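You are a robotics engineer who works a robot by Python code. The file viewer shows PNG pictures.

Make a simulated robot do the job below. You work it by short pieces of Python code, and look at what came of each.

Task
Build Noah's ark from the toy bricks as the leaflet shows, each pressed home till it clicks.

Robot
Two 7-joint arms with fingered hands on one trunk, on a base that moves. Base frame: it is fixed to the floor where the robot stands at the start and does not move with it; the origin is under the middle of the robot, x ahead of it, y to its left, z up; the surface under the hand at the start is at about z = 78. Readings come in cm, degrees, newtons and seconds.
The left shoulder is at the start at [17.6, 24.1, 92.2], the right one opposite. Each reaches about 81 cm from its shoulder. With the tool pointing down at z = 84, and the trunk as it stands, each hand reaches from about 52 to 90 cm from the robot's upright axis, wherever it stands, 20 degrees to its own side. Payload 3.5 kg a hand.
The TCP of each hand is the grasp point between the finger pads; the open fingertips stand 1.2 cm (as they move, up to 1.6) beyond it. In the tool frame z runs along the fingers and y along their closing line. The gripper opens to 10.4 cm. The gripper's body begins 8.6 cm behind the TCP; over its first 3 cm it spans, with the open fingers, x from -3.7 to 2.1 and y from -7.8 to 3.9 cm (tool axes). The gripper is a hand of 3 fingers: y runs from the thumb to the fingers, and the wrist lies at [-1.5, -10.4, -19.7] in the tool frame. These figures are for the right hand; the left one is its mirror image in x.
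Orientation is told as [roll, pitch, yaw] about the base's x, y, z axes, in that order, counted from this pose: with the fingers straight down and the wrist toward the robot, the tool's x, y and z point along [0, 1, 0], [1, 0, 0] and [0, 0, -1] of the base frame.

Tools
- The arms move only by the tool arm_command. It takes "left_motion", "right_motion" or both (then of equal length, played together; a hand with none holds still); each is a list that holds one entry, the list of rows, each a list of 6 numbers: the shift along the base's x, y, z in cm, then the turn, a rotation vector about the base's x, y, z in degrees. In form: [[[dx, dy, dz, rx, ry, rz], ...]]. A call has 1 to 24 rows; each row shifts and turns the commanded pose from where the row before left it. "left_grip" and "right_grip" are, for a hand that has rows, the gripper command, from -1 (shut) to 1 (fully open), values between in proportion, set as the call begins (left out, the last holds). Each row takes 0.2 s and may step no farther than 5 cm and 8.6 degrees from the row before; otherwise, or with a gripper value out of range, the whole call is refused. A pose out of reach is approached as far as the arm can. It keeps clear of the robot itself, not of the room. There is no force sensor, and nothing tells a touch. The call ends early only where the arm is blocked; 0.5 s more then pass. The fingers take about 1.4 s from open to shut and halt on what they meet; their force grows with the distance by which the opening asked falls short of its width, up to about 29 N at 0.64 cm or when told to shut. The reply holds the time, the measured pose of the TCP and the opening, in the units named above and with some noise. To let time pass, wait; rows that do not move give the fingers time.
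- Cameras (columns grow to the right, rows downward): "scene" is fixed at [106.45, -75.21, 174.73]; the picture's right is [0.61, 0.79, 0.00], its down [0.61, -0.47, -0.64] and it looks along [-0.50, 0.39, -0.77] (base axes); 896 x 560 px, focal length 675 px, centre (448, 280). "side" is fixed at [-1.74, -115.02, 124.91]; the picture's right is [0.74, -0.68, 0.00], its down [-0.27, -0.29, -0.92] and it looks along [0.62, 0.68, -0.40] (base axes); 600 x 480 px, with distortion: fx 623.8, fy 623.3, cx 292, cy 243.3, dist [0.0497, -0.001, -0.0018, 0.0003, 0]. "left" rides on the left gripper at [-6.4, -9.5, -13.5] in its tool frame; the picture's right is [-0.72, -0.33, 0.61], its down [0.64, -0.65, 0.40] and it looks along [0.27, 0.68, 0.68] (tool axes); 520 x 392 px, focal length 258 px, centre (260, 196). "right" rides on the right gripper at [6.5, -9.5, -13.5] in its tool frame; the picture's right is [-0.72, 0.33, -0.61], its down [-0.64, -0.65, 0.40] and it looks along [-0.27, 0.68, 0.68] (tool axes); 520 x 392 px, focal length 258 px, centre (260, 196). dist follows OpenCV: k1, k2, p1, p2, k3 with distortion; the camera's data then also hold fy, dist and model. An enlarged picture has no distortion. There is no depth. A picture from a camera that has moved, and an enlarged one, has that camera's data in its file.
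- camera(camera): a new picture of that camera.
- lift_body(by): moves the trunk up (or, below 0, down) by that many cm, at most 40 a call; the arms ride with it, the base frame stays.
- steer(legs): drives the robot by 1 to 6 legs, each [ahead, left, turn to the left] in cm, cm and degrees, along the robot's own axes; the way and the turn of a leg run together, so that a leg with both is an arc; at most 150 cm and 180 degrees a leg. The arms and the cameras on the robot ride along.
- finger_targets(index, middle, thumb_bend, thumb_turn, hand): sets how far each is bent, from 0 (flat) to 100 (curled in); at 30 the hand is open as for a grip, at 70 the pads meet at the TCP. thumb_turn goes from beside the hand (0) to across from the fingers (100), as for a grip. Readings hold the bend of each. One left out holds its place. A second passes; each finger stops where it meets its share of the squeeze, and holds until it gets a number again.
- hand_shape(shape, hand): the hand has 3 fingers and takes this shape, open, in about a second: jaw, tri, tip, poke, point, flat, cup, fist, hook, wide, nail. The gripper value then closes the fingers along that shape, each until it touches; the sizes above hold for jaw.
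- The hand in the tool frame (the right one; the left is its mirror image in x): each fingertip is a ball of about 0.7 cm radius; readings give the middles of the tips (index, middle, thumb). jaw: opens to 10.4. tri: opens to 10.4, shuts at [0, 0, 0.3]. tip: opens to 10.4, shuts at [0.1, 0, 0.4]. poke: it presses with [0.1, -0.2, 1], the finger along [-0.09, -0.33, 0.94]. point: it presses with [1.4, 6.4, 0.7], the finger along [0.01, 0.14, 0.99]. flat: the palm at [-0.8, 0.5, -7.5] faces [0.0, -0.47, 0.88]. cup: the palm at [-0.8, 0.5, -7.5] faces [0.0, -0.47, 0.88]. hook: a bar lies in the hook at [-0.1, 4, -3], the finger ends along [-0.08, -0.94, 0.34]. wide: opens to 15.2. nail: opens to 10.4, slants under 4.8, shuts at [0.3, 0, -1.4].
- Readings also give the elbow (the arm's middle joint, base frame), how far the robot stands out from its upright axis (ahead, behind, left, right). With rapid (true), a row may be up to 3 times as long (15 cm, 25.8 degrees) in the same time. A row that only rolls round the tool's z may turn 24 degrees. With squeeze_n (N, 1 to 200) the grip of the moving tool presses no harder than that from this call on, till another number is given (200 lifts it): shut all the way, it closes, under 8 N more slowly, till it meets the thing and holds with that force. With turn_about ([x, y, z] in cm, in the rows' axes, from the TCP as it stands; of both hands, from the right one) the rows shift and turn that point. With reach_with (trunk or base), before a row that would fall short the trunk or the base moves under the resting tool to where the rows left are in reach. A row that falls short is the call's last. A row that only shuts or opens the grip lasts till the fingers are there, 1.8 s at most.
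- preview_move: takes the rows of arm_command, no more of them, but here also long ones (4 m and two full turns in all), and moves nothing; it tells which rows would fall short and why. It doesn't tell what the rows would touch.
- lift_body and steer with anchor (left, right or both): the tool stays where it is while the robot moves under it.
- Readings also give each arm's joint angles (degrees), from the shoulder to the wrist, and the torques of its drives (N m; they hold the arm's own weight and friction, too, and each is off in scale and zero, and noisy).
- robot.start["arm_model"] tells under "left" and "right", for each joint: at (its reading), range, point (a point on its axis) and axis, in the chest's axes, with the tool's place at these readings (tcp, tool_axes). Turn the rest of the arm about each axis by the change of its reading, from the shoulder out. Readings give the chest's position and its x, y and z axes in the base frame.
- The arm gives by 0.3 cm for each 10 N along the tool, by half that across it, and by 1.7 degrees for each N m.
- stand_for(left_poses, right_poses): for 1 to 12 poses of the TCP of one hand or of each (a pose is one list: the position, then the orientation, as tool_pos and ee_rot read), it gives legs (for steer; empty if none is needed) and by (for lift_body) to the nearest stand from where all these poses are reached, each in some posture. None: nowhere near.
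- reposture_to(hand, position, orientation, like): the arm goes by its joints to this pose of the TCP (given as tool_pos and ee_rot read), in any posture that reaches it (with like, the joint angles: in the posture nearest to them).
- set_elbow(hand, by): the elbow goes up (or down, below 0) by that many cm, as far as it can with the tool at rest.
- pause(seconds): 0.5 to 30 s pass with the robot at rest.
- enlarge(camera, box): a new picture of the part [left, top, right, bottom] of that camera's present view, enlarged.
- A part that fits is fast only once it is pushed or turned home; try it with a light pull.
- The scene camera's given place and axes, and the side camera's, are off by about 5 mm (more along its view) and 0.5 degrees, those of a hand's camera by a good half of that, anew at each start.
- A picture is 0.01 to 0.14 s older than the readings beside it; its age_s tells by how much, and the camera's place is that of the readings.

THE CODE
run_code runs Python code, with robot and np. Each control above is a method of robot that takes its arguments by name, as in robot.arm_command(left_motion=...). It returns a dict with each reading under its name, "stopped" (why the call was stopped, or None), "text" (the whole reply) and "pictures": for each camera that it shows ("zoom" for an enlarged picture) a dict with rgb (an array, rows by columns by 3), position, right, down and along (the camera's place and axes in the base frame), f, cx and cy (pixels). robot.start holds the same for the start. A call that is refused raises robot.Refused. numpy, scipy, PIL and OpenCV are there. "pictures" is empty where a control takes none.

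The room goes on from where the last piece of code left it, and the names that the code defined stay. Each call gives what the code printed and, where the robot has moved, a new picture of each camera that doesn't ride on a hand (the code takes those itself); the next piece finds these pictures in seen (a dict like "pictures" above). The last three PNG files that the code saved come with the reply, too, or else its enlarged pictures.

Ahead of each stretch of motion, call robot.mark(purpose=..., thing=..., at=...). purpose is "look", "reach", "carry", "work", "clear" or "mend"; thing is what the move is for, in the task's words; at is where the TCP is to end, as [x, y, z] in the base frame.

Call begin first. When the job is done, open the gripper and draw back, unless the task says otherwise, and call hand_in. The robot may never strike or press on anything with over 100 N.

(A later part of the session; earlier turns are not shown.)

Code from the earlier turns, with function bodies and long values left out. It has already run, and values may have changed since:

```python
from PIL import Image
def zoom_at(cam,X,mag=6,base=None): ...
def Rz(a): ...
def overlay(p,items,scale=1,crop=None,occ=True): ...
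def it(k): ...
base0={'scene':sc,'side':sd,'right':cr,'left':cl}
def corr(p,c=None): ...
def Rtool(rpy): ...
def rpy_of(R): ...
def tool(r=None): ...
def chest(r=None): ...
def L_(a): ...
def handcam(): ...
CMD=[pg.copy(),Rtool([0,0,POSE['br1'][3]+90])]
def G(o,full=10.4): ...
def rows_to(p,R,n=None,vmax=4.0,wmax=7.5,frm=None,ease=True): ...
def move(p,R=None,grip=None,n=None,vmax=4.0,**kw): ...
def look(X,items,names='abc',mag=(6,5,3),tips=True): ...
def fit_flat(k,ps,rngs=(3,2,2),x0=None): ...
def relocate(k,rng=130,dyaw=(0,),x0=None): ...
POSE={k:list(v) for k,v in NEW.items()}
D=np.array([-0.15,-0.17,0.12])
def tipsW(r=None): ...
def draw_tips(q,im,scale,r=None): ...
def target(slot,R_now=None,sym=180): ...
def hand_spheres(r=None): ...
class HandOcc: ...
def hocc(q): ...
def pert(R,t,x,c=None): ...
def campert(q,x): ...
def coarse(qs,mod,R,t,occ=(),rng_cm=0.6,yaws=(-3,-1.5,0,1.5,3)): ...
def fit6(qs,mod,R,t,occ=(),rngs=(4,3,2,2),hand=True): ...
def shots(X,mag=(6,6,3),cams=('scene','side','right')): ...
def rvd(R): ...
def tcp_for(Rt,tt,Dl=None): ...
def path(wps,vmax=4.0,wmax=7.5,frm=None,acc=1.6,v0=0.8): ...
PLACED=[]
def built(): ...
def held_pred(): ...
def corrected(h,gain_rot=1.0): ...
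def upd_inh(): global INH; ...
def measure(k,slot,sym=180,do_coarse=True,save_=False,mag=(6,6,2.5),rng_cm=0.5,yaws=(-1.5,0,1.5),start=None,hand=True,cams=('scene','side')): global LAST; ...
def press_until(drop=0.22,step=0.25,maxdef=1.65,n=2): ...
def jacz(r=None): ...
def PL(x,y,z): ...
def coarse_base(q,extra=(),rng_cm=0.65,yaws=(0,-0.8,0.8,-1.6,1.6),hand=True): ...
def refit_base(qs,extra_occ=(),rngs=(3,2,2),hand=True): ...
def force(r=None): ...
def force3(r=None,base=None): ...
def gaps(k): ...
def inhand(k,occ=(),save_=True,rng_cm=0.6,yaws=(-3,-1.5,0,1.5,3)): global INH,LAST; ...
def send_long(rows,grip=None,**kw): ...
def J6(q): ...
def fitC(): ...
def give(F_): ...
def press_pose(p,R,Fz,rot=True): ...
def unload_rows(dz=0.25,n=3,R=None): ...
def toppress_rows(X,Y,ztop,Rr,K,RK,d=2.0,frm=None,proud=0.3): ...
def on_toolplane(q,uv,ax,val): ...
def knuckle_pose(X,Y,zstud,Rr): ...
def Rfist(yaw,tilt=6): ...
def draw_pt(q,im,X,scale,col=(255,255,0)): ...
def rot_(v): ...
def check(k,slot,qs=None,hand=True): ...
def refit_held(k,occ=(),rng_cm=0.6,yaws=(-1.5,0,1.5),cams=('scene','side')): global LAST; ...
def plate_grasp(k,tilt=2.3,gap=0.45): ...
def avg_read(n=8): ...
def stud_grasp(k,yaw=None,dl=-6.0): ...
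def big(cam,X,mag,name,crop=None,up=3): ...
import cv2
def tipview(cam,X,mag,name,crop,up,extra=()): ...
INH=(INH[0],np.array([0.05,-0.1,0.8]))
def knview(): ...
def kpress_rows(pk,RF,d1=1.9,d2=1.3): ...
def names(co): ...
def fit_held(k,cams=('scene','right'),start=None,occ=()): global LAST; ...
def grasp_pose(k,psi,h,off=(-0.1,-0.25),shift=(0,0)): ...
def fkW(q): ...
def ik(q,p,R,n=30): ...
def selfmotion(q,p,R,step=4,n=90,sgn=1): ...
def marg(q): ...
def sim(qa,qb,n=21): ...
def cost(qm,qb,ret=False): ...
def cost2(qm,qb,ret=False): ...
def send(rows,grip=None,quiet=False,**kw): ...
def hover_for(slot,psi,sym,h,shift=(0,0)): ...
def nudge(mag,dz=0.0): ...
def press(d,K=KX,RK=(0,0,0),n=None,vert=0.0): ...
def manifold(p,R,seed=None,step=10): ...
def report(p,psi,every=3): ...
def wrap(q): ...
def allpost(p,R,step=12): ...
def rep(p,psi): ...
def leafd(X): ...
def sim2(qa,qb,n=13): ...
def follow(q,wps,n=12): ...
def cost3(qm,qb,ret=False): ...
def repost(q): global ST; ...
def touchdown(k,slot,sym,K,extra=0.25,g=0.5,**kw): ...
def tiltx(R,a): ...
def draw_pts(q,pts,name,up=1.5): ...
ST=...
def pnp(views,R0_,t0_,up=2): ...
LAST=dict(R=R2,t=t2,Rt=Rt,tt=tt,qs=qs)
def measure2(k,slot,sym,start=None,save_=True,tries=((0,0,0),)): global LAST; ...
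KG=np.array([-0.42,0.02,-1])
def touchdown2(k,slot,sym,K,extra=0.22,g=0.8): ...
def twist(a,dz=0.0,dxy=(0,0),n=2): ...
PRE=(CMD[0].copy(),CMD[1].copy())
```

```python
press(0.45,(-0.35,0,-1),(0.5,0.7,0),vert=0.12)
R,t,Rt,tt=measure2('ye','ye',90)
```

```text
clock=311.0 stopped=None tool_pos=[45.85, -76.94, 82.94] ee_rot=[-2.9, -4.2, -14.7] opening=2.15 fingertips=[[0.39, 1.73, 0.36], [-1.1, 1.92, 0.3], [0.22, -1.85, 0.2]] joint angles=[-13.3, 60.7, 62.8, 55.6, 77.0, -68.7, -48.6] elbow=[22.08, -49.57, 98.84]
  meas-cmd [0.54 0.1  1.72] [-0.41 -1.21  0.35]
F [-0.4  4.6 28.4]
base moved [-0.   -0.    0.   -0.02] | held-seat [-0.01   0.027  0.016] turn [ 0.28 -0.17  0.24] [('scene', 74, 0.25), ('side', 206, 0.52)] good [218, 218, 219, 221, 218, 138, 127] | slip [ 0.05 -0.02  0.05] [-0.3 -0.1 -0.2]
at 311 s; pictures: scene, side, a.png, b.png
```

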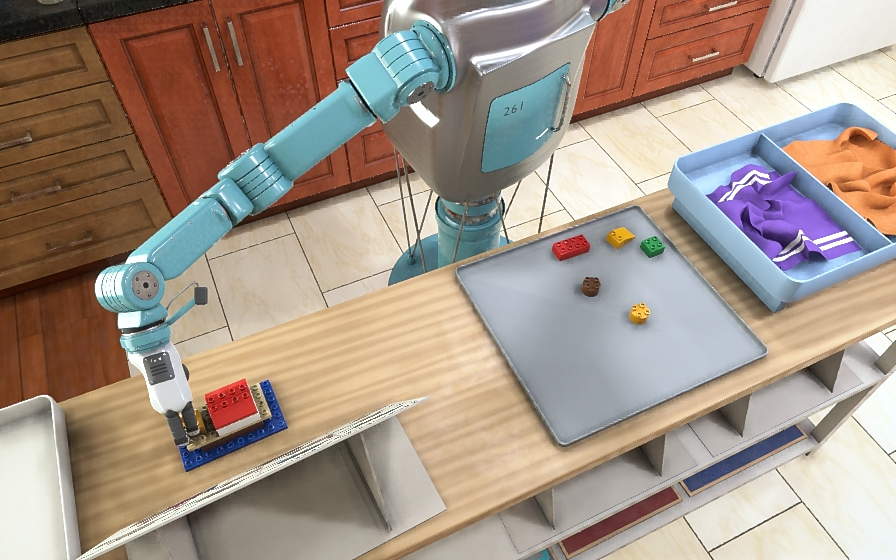

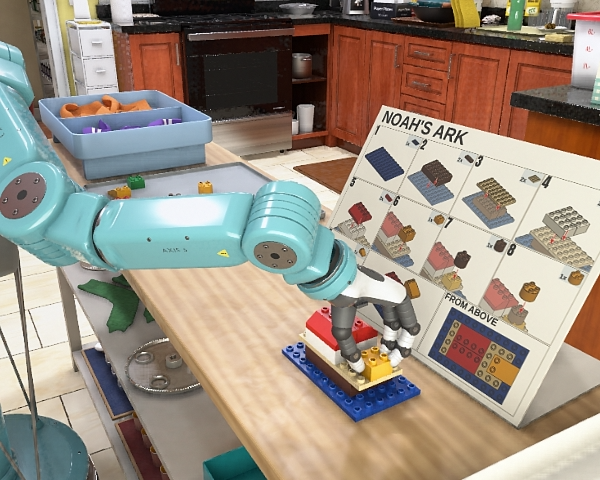

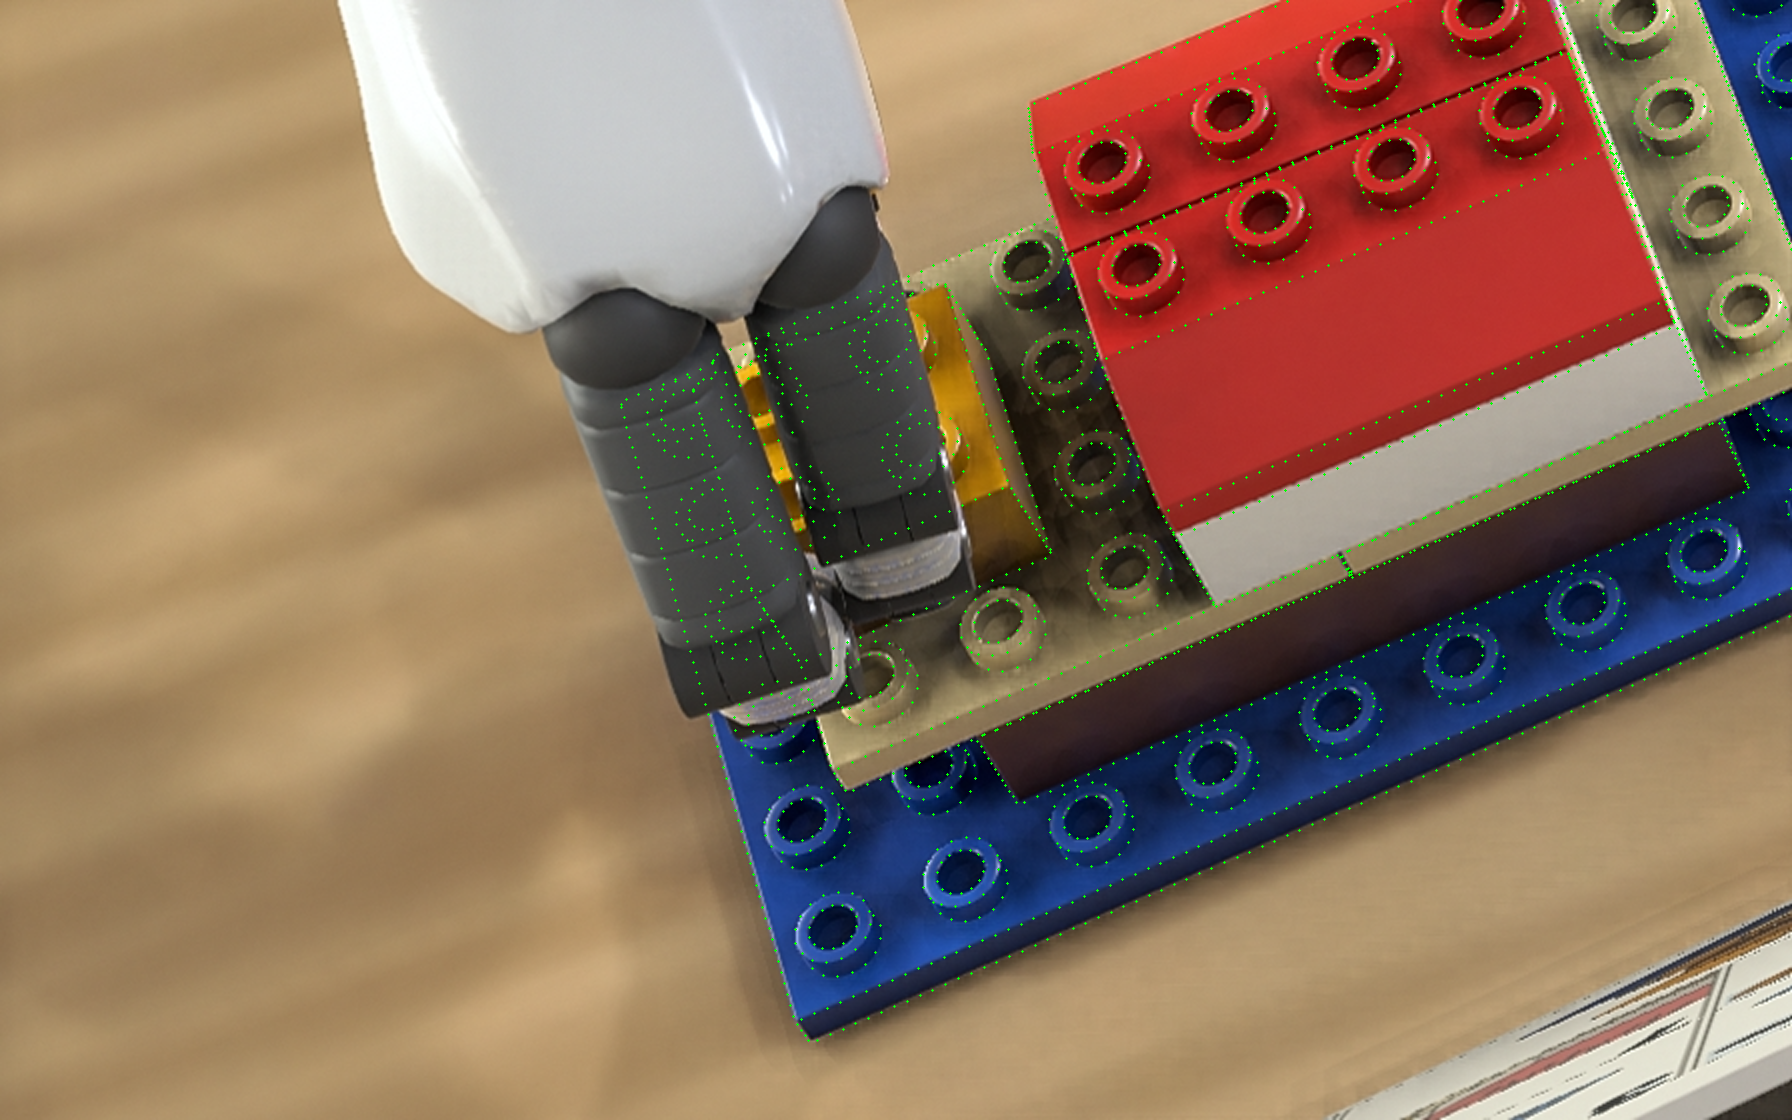

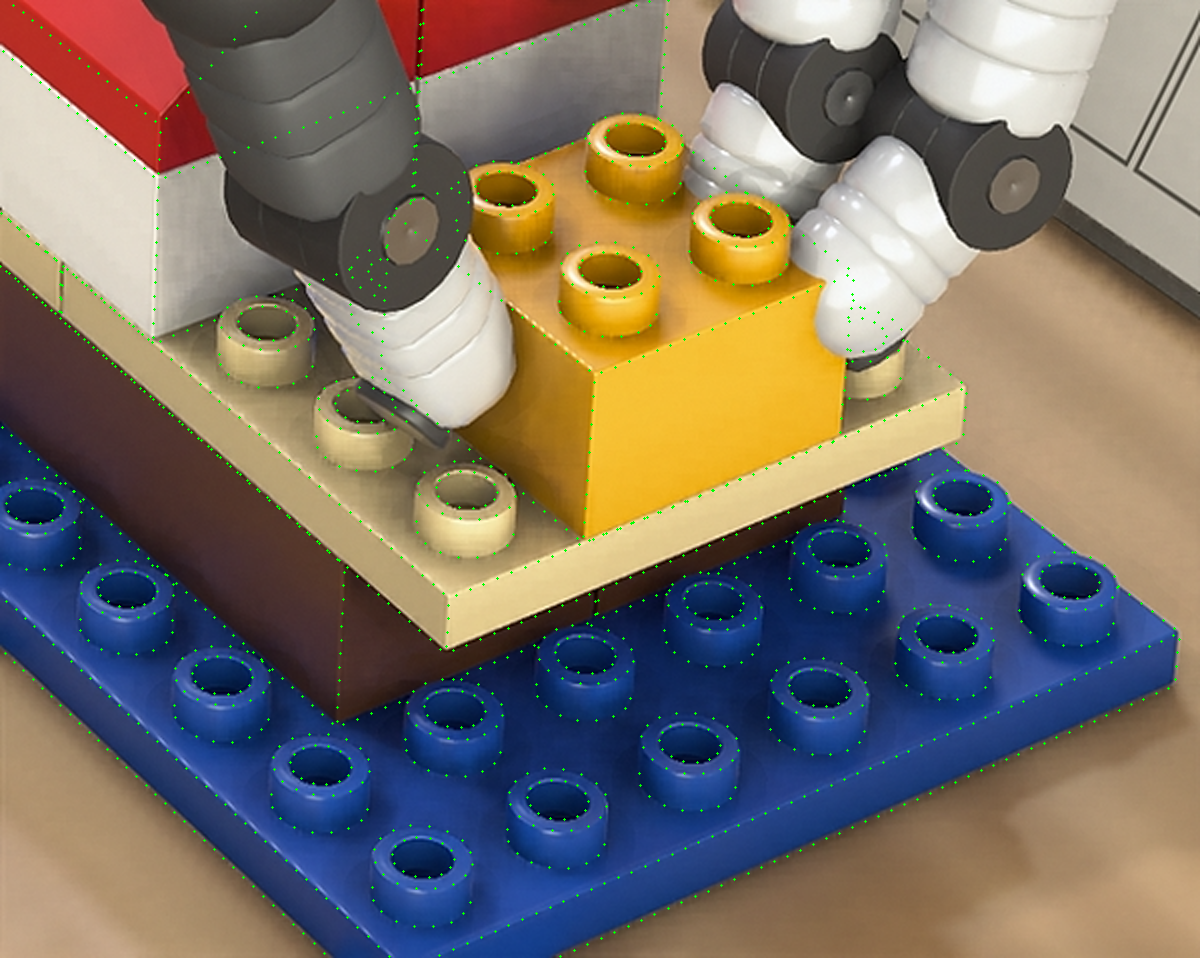

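```python
PLACED.append(('ye','ye'))
pm,Rm=tool()
robot.mark(purpose='clear',thing='yellow 2x2 brick',at=L_(pm+[0,0,6]))
send(rows_to(pm+[0.03,-0.05,0.1],PRE[1],n=4,ease=False)); print(force3()[0])
send([[0]*6],G(4.8))
pg,Rg=grasp_pose('rb',29,1.75,off=(-0.2,-0.15)); print(pg)
rows=path([(CMD[0]+[0,-0.3,7],CMD[1]),((55,-48,90),Rtool([0,0,0])),((63,-30,88),Rtool([0,0,18])),(pg+[0,-1.5,6.5],Rg),(pg+[0,0,2.6],Rg)],vmax=4.9,wmax=8.0,acc=1.8,v0=0.9)
r=robot.preview_move(right_motion=[rows[:24]]); print(len(rows),r['text'])
if 'every row' in r['text'] and len(rows)<=24:
    robot.mark(purpose='reach',thing='brown round brick',at=L_(pg))
    send(rows,G(5.2)); gaps('rb')
    qs=shots(PL(-3,0,3.5),(6,6,2.5),('scene','side')); refit_base(qs); print(np.round(POSE['base'],2))
    for k,s in (('tan1','tanB'),('ye','ye')): check(k,s,qs)
    Image.fromarray(cv2.resize(np.ascontiguousarray(qs[1]['rgb']),None,fx=2,fy=2,interpolation=cv2.INTER_CUBIC)).save('d.png')
    for cam,n in (('scene','a'),('side','b')):
        q=corr(zoom_at(cam,np.array(POSE['rb'][:3])+[0,0,2],6,base0[cam])); im=overlay(q,[it('rb')],1.5); draw_tips(q,im,1.5); Image.fromarray(im).save(n+'.png')
```

```text
clock=312.3 stopped=None tool_pos=[45.93, -76.91, 83.11] ee_rot=[-3.2, -4.4, -14.9] opening=2.13 fingertips=[[0.39, 1.73, 0.36], [-1.1, 1.92, 0.3], [0.07, -2.05, 0.18]] joint angles=[-13.9, 60.1, 63.9, 57.3, 76.2, -68.9, -47.7] elbow=[21.68, -49.77, 99.04]
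  meas-cmd [0.05 0.08 0.07] [-0.03 -0.31  0.13]
[-1.6  1.   4.5]
clock=313.9 stopped=None tool_pos=[45.86, -76.89, 82.93] ee_rot=[-3.2, -4.3, -15.0] opening=4.77 fingertips=[[0.64, 3.11, 0.45], [-1.09, 3.13, 0.26], [-0.06, -3.27, 0.31]] joint angles=[-13.9, 60.0, 63.8, 57.4, 76.0, -68.7, -47.5] elbow=[21.68, -49.77, 99.04]
  meas-cmd [-0.02  0.1  -0.11] [-0.   -0.21  0.03]
[62.73955592 -7.82006938 80.04218859]
20 every row is in reach
right fingertips at the last pose, as now bent (base frame): [[65.1, -5.7, 82.0], [65.9, -7.2, 82.0], [59.7, -9.4, 82.1]]
clock=318.6 stopped=None tool_pos=[62.68, -7.81, 82.48] ee_rot=[0.2, -0.2, 28.9] opening=5.09 fingertips=[[0.6, 3.31, 0.45], [-1.14, 3.33, 0.45], [0.01, -3.42, 0.29]] joint angles=[-58.1, 145.3, 48.2, 128.8, 37.1, -47.0, 91.4] elbow=[51.43, -37.3, 117.68]
  meas-cmd [-0.06  0.01 -0.16] [ 0.27 -0.08 -0.1 ]
tips in brick frame [[0.35, 3.5, 3.75], [2.0, 2.94, 3.75], [-1.34, -3.04, 3.89]]
[ 46.93 -72.15  77.78  78.64]
tanB off seat [-0.001 -0.001  0.024] turn [-0.04  0.1  -0.1 ] [('scene', 376, 0.47), ('side', 323, 0.76)]
ye off seat [-0.017  0.015  0.018] turn [ 0.21 -0.    0.06] [('scene', 308, 0.25), ('side', 285, 0.51)]
at 319 s; pictures: scene, side, d.png, a.png, b.png
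```

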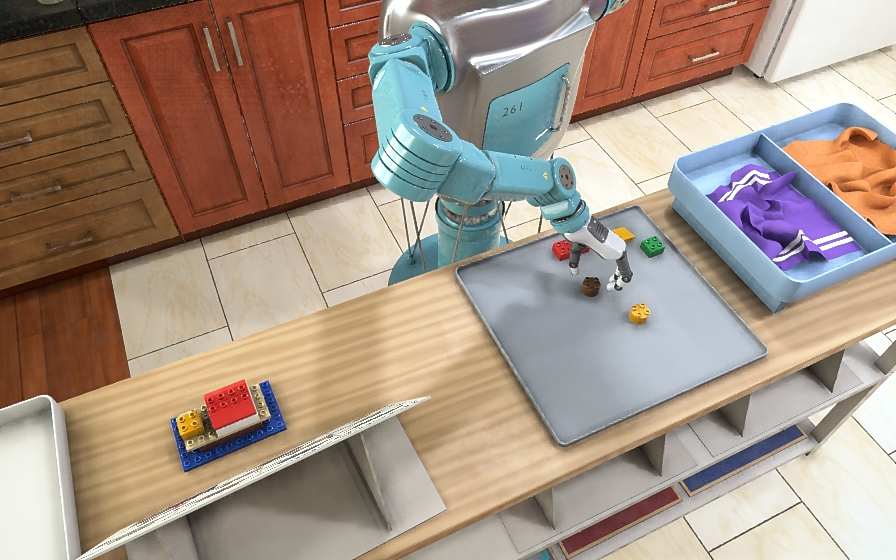

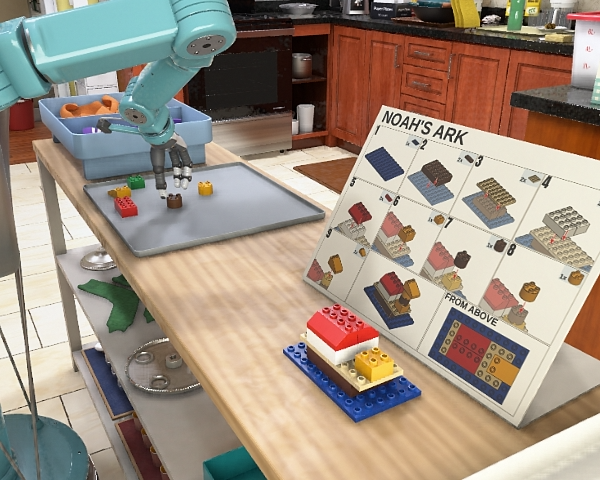

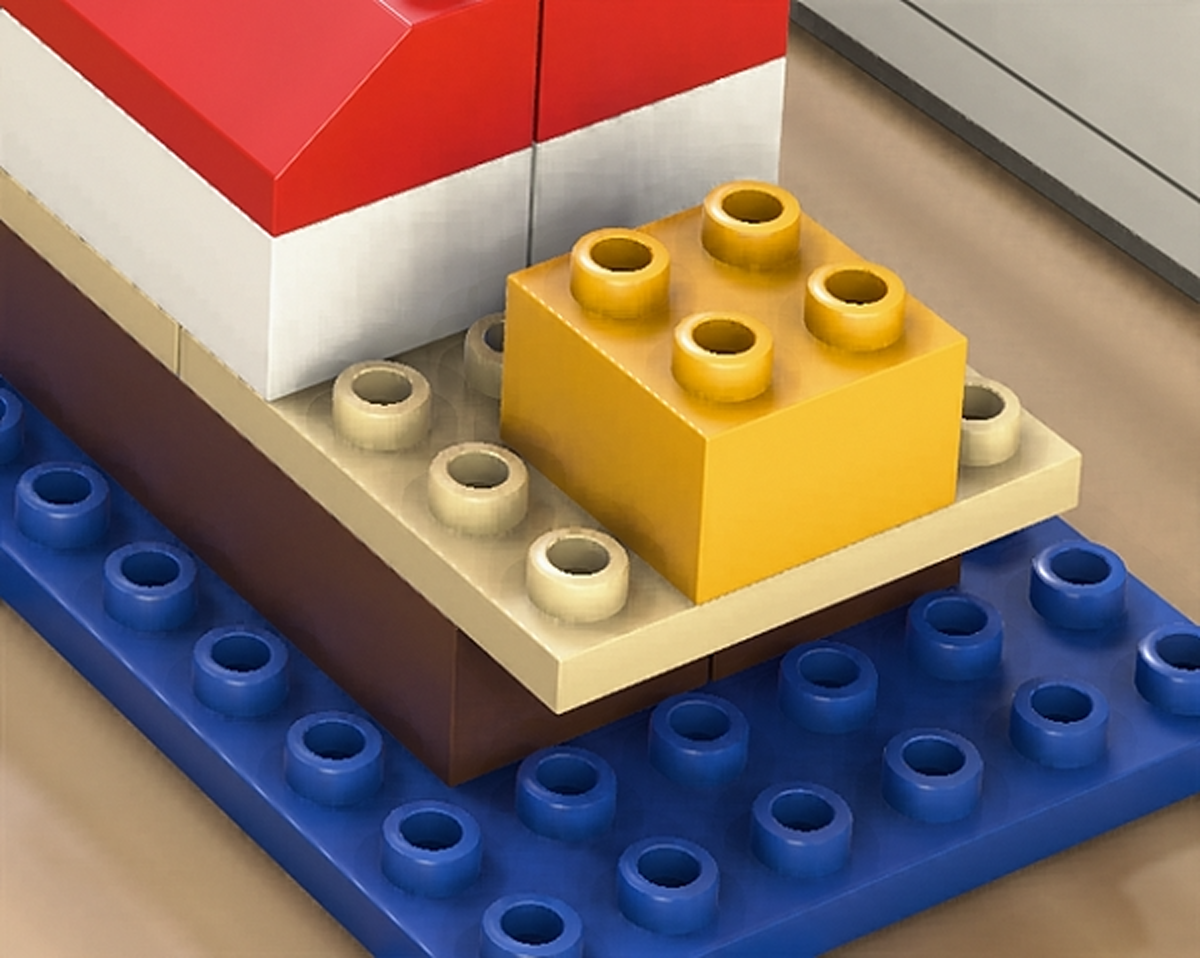

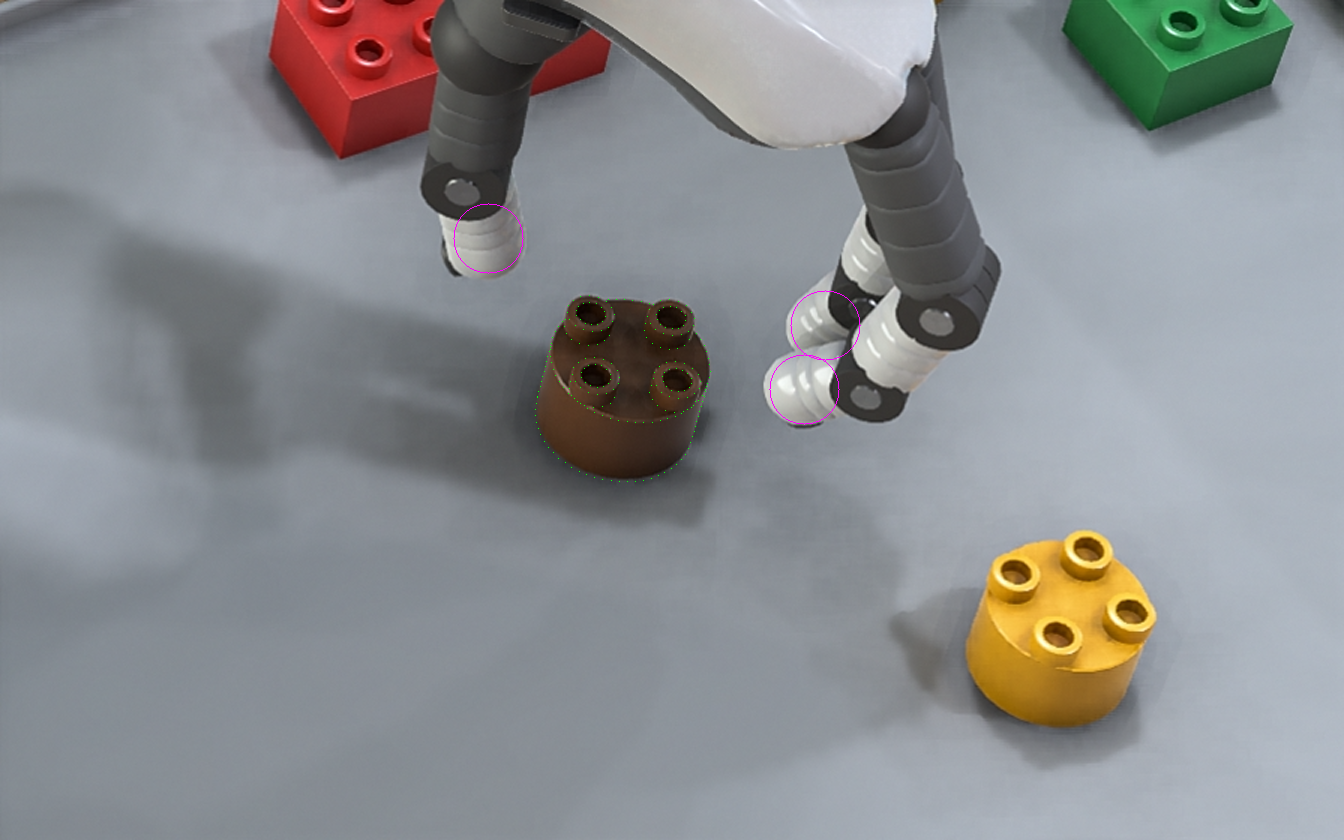

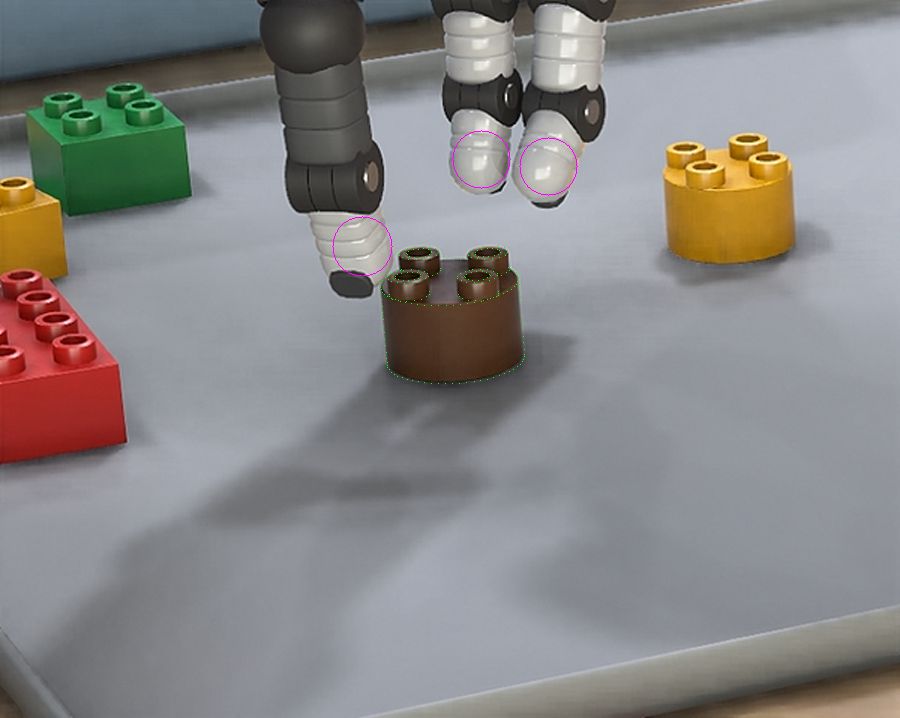

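```python
rows=rows_to(pg+[0.05,0.0,0.1],Rg,n=3)
r=robot.preview_move(right_motion=[rows]); print(r['text'])
if 'every row' in r['text']:
    send(rows); gaps('rb')
    p_,R_=tool(); c=R_.T@(it('rb')[2]+D-p_); print('brick in tool frame',np.round(c,2))
    if not ST['stopped'] and abs(c[0]+0.2)<0.25 and c[2]<2.0:
        send([[0]*6],-1,squeeze_n=14); print(ST['right_bend']); inhand('rb',yaws=(-9,-6,-3,0,3,6,9))
```

```text
every row is in reach
right fingertips at the last pose, as now bent (base frame): [[65.3, -5.7, 79.5], [66.1, -7.1, 79.5], [59.7, -9.4, 79.6]]
clock=319.5 stopped=None tool_pos=[62.77, -7.77, 79.94] ee_rot=[0.2, -0.2, 28.9] opening=5.09 fingertips=[[0.6, 3.31, 0.45], [-1.14, 3.33, 0.45], [0.01, -3.42, 0.29]] joint angles=[-62.7, 145.8, 47.8, 126.9, 32.1, -47.3, 93.1] elbow=[51.92, -37.1, 115.66]
  meas-cmd [-0.02  0.05 -0.2 ] [ 0.27 -0.08 -0.1 ]
tips in brick frame [[0.39, 3.59, 1.21], [2.04, 3.03, 1.21], [-1.3, -2.95, 1.35]]
brick in tool frame [-0.24 -0.21  1.65]
clock=321.0 stopped=None tool_pos=[62.76, -7.77, 79.95] ee_rot=[0.2, -0.2, 28.9] opening=2.23 fingertips=[[0.55, 1.73, 0.39], [-1.1, 1.78, 0.42], [0.03, -2.17, 0.34]] joint angles=[-62.7, 145.7, 47.8, 126.9, 32.1, -47.3, 93.1] elbow=[51.92, -37.1, 115.66]
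  meas-cmd [-0.03  0.05 -0.19] [ 0.27 -0.08 -0.1 ]
[62.0, 62.0, 60.0, 100.0]
moved by [-0.07 -0.04  0.04] [0.12 0.39 0.09] [('scene', 214, 0.47), ('side', 145, 0.52)] [0.02 0.02 0.02 0.65 0.68 0.66]
in hand [-0.24 -0.28  1.62]
at 321 s; pictures: scene, side, a.png, b.png, c.png
```

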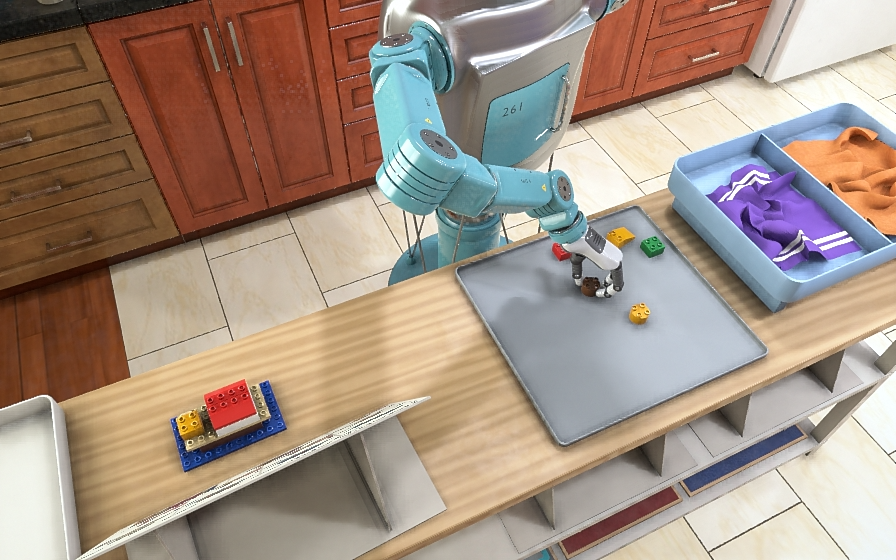

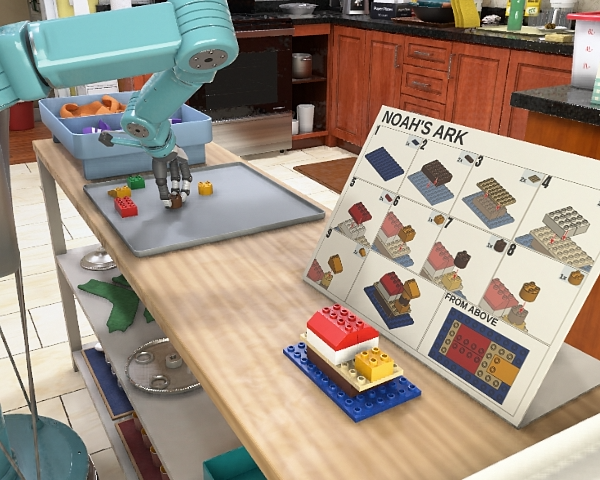

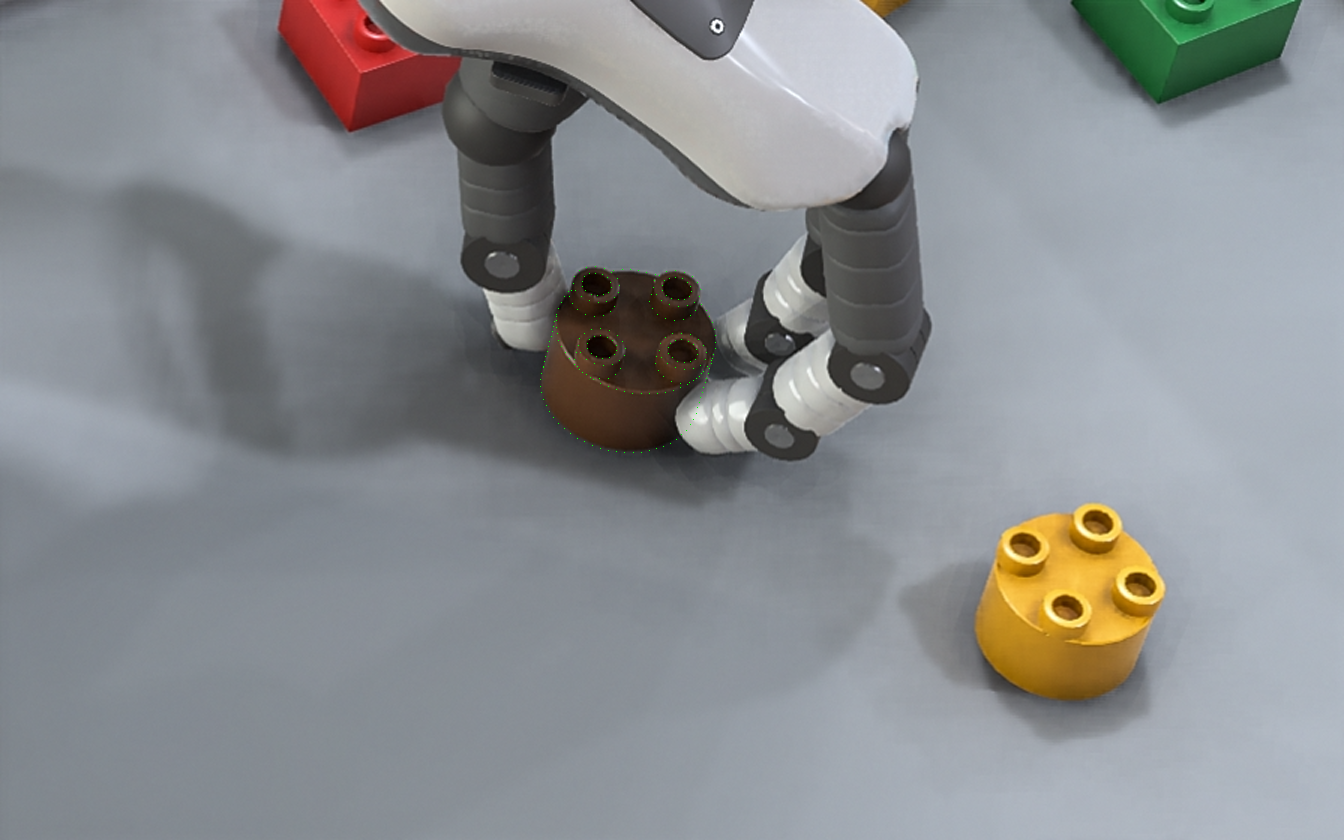

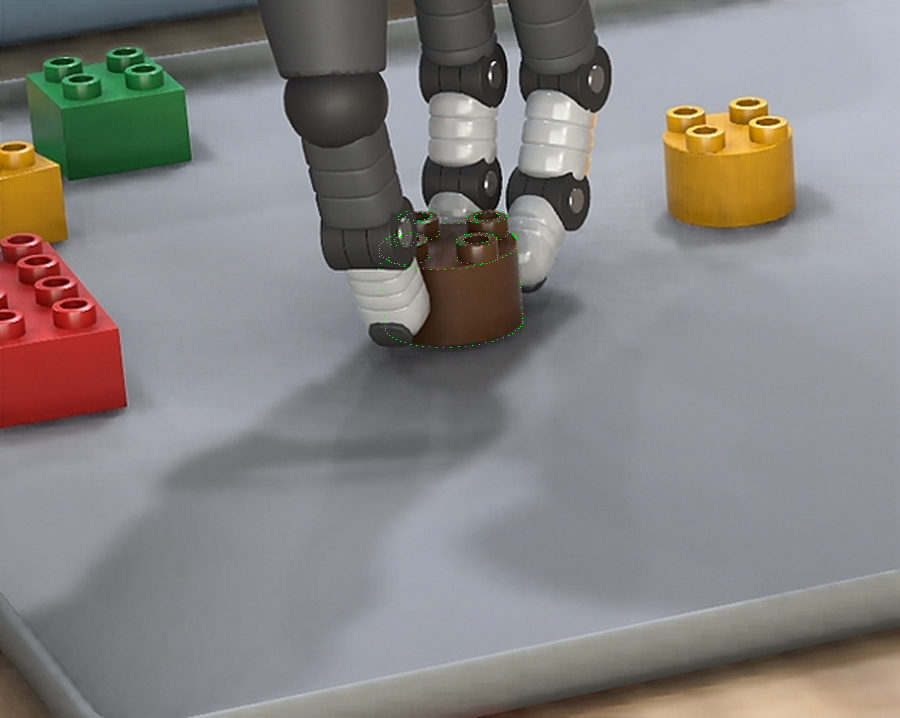

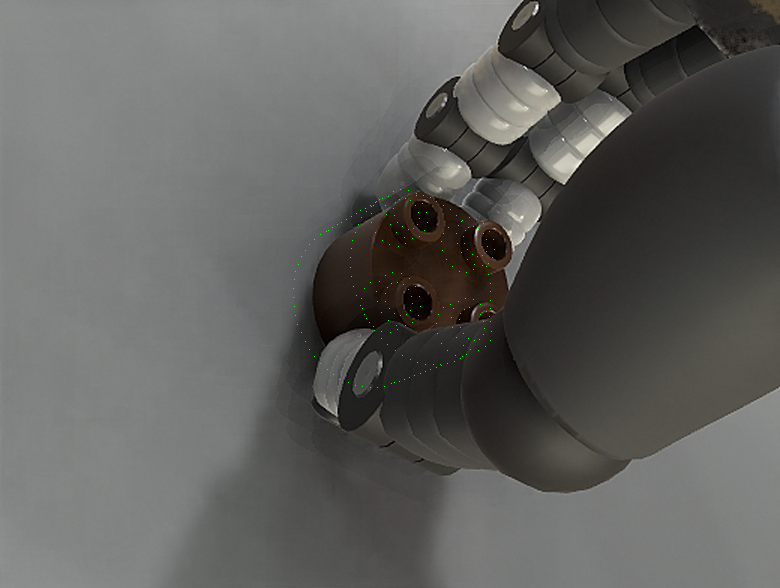

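```python
ph,Rh=hover_for('rb',-30,90,1.1); print(ph,rpy_of(Rh))
rows=path([(CMD[0]+[0,-1.0,6.0],CMD[1]),((63,-30,88),Rtool([0,0,5])),((55,-48,90),Rtool([0,0,-20])),(ph+[-0.1,-0.7,5],Rh),(ph,Rh)],vmax=4.9,wmax=8.0,acc=1.8,v0=0.8)
r=robot.preview_move(right_motion=[rows[:24]]); print(len(rows),r['text'])
if 'every row' in r['text'] and len(rows)<=24:
    robot.mark(purpose='carry',thing='brown round brick',at=L_(ph))
    send(rows); t0=np.array(ST['right_joint torques'])
    R,t,Rt,tt=measure2('rb','rb',90); print(np.round(INH[1],2)); print(give([0,0,30]))
```

```text
[ 46.18960957 -76.95583531  85.7400563 ] [ -0.09013502  -0.48218123 -30.94768421]
20 every row is in reach
right fingertips at the last pose, as now bent (base frame): [[47.9, -77.3, 85.1], [47.1, -78.8, 85.1], [44.2, -75.8, 85.2]]
clock=325.7 stopped=None tool_pos=[46.05, -76.95, 85.47] ee_rot=[0.0, -0.6, -31.1] opening=2.19 fingertips=[[0.65, 1.61, 0.38], [-1.11, 1.68, 0.32], [0.09, -2.24, 0.35]] joint angles=[-20.5, 62.1, 65.1, 64.6, 69.0, -68.2, -21.3] elbow=[20.61, -49.69, 100.25]
  meas-cmd [-0.14  0.01 -0.27] [ 0.02 -0.15 -0.15]
base moved [-0.   -0.    0.    0.02] | held-seat [-0.382  0.141  1.04 ] turn [ 0.46 -0.04 -1.11] [('scene', 77, 0.39), ('side', 208, 0.7)] good [88, 153, 155, 188] | slip [-0.08 -0.36  0.21] [ 0.1  0.6 -0.9]
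[-0.59 -0.16  1.41]
(array([ 0.92069656, -0.28925984,  1.75608375]), array([-1.38249603, -1.36509275,  0.62943109]))
at 326 s; pictures: scene, side, a.png, b.png
```

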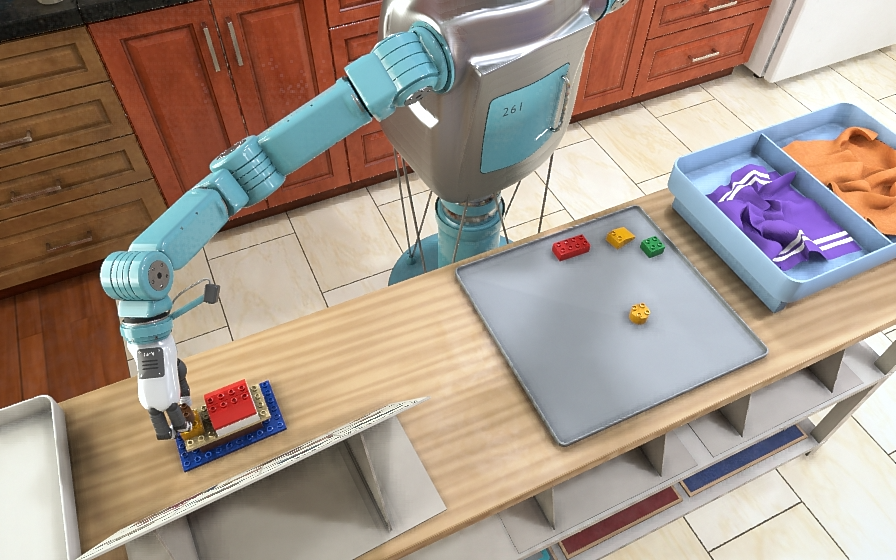

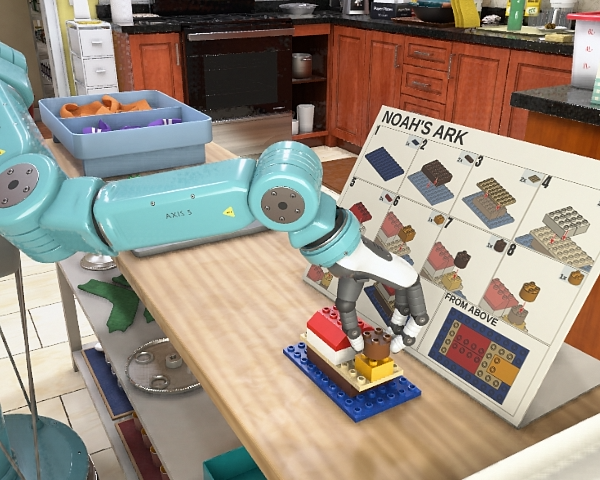

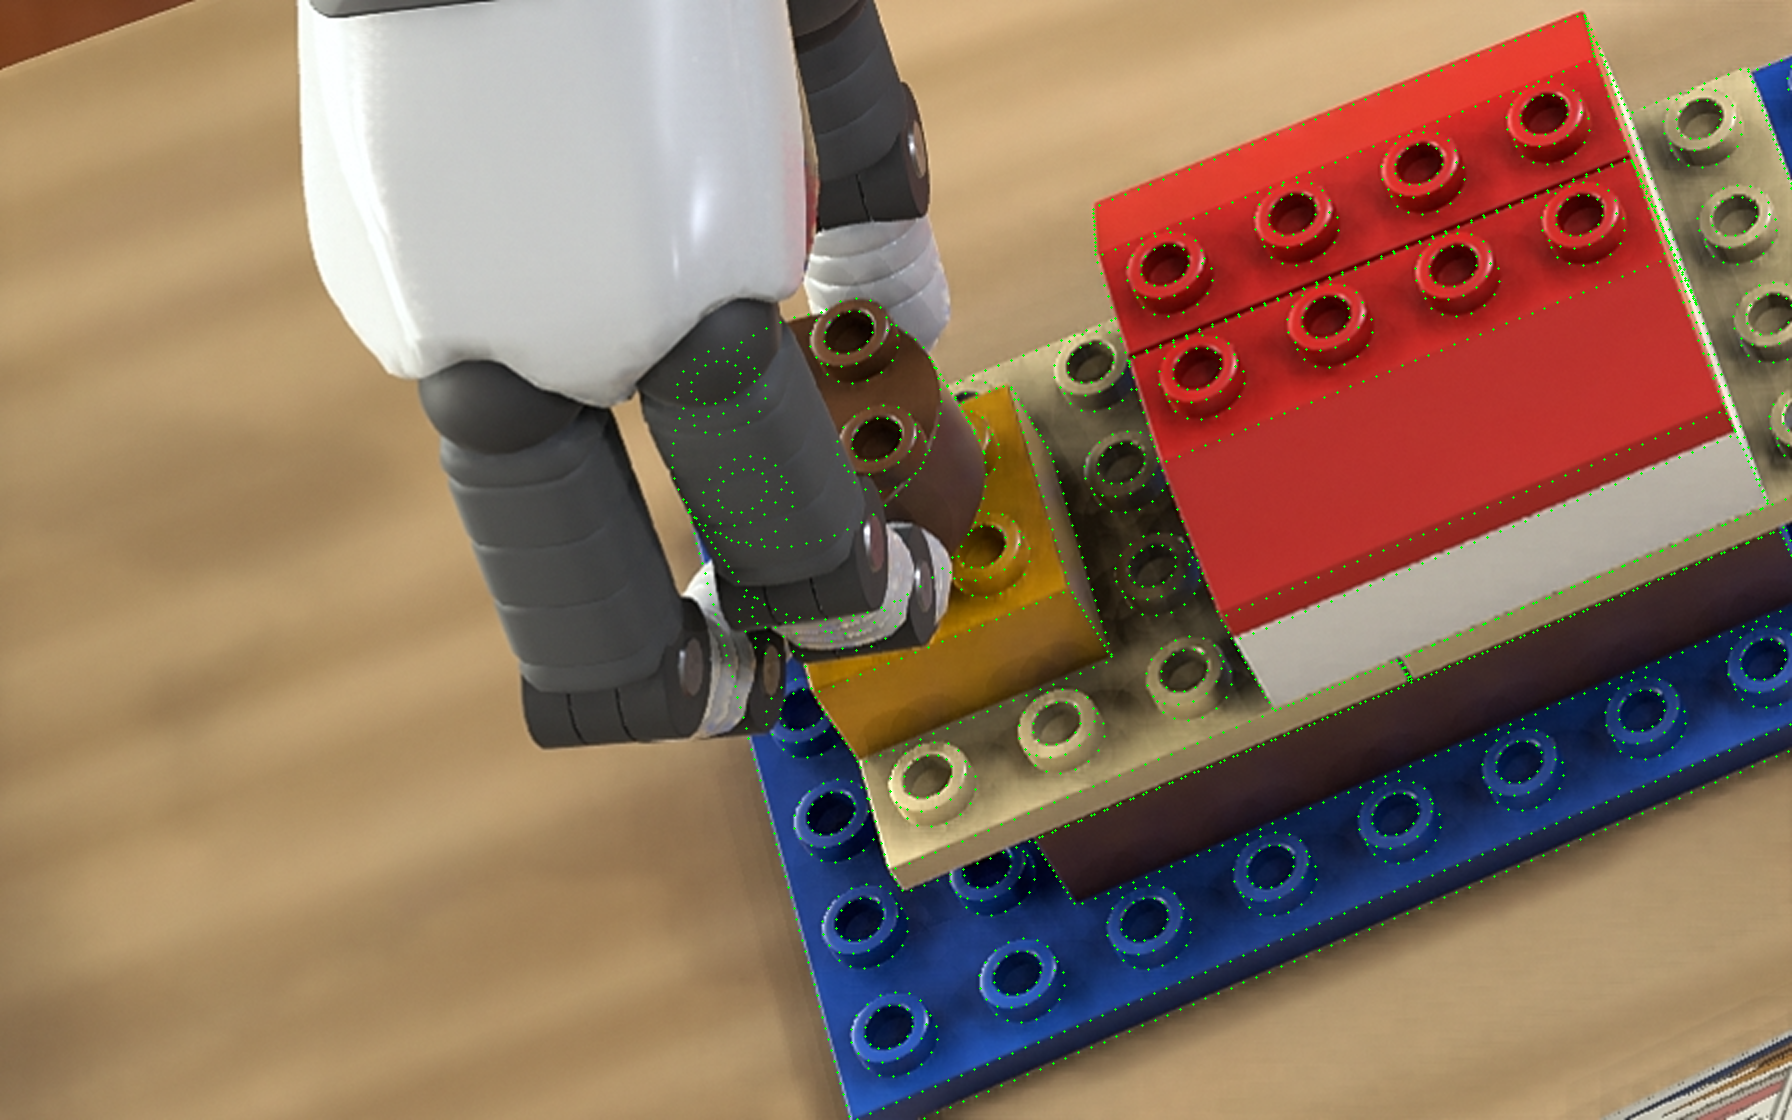

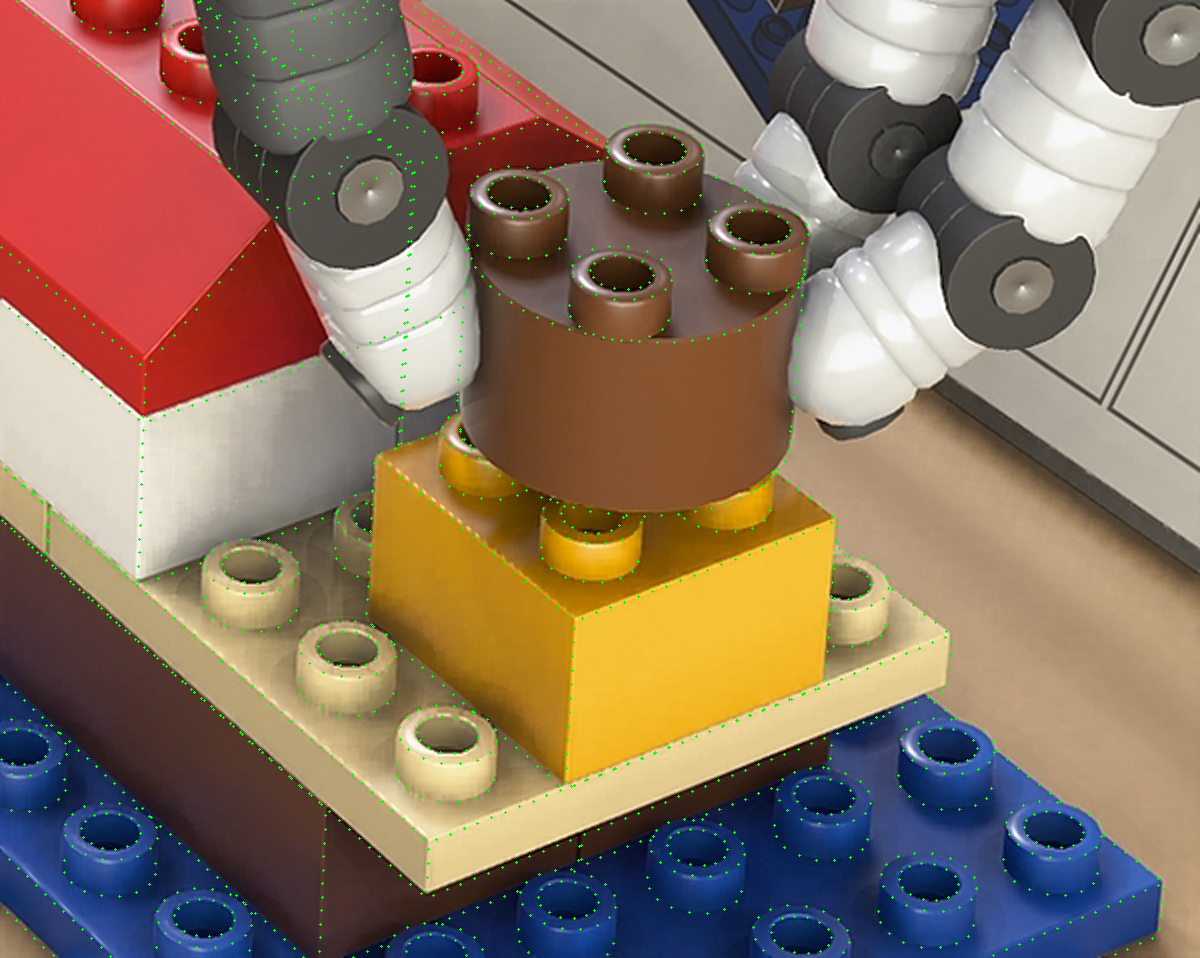

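```python
p_,R_=corrected(0.64,0.8); e=tool()[0]-CMD[0]
send(rows_to(p_+0.25*e,R_,n=3)); t0=np.array(ST['right_joint torques'])
R,t,Rt,tt=measure2('rb','rb',90)
if np.linalg.norm((t-tt)[:2])<0.2 and np.linalg.norm(rvd(R@Rt.T))<2 and (t-tt)[2]>0.48: R,t,Rt,tt=touchdown2('rb','rb',90,KG,g=0.7)
```

```text
clock=326.6 stopped=None tool_pos=[46.18, -76.54, 85.04] ee_rot=[-0.1, -0.9, -30.3] opening=2.19 fingertips=[[0.65, 1.61, 0.38], [-1.11, 1.68, 0.32], [0.09, -2.24, 0.35]] joint angles=[-20.3, 61.1, 64.6, 65.9, 69.0, -67.7, -21.6] elbow=[20.87, -49.55, 99.76]
  meas-cmd [-0.17  0.06 -0.24] [-0.12  0.   -0.24]
base moved [-0. -0.  0.  0.] | held-seat [ 0.079 -0.01   0.529] turn [-0.1   0.1  -0.34] [('scene', 73, 0.49), ('side', 196, 0.55)] good [192, 191, 187, 191, 101, 108, 191] | slip [ 0.1   0.02 -0.08] [-0.  -0.3 -0. ]
clock=327.9 stopped=None tool_pos=[46.16, -76.71, 84.82] ee_rot=[-0.1, -1.1, -29.8] opening=2.18 fingertips=[[0.65, 1.61, 0.38], [-1.11, 1.68, 0.32], [0.09, -2.24, 0.35]] joint angles=[-20.0, 61.1, 64.4, 65.2, 69.5, -67.5, -22.8] elbow=[20.91, -49.58, 99.77]
  meas-cmd [-0.07 -0.04 -0.06] [-0.3  -0.23  0.02]
F [ 0.7 -1.3  2.7]
base moved [-0.06 -0.04  0.   -0.26] | held-seat [-0.007  0.022  0.353] turn [0.18 0.68 0.06] [('scene', 73, 0.46), ('side', 195, 0.59)] good [183, 183, 183, 185, 87, 185, 185, 117] | slip [-0.12  0.06  0.04] [-0.4  0.6 -0.4]
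at 328 s; pictures: scene, side, a.png, b.png
```

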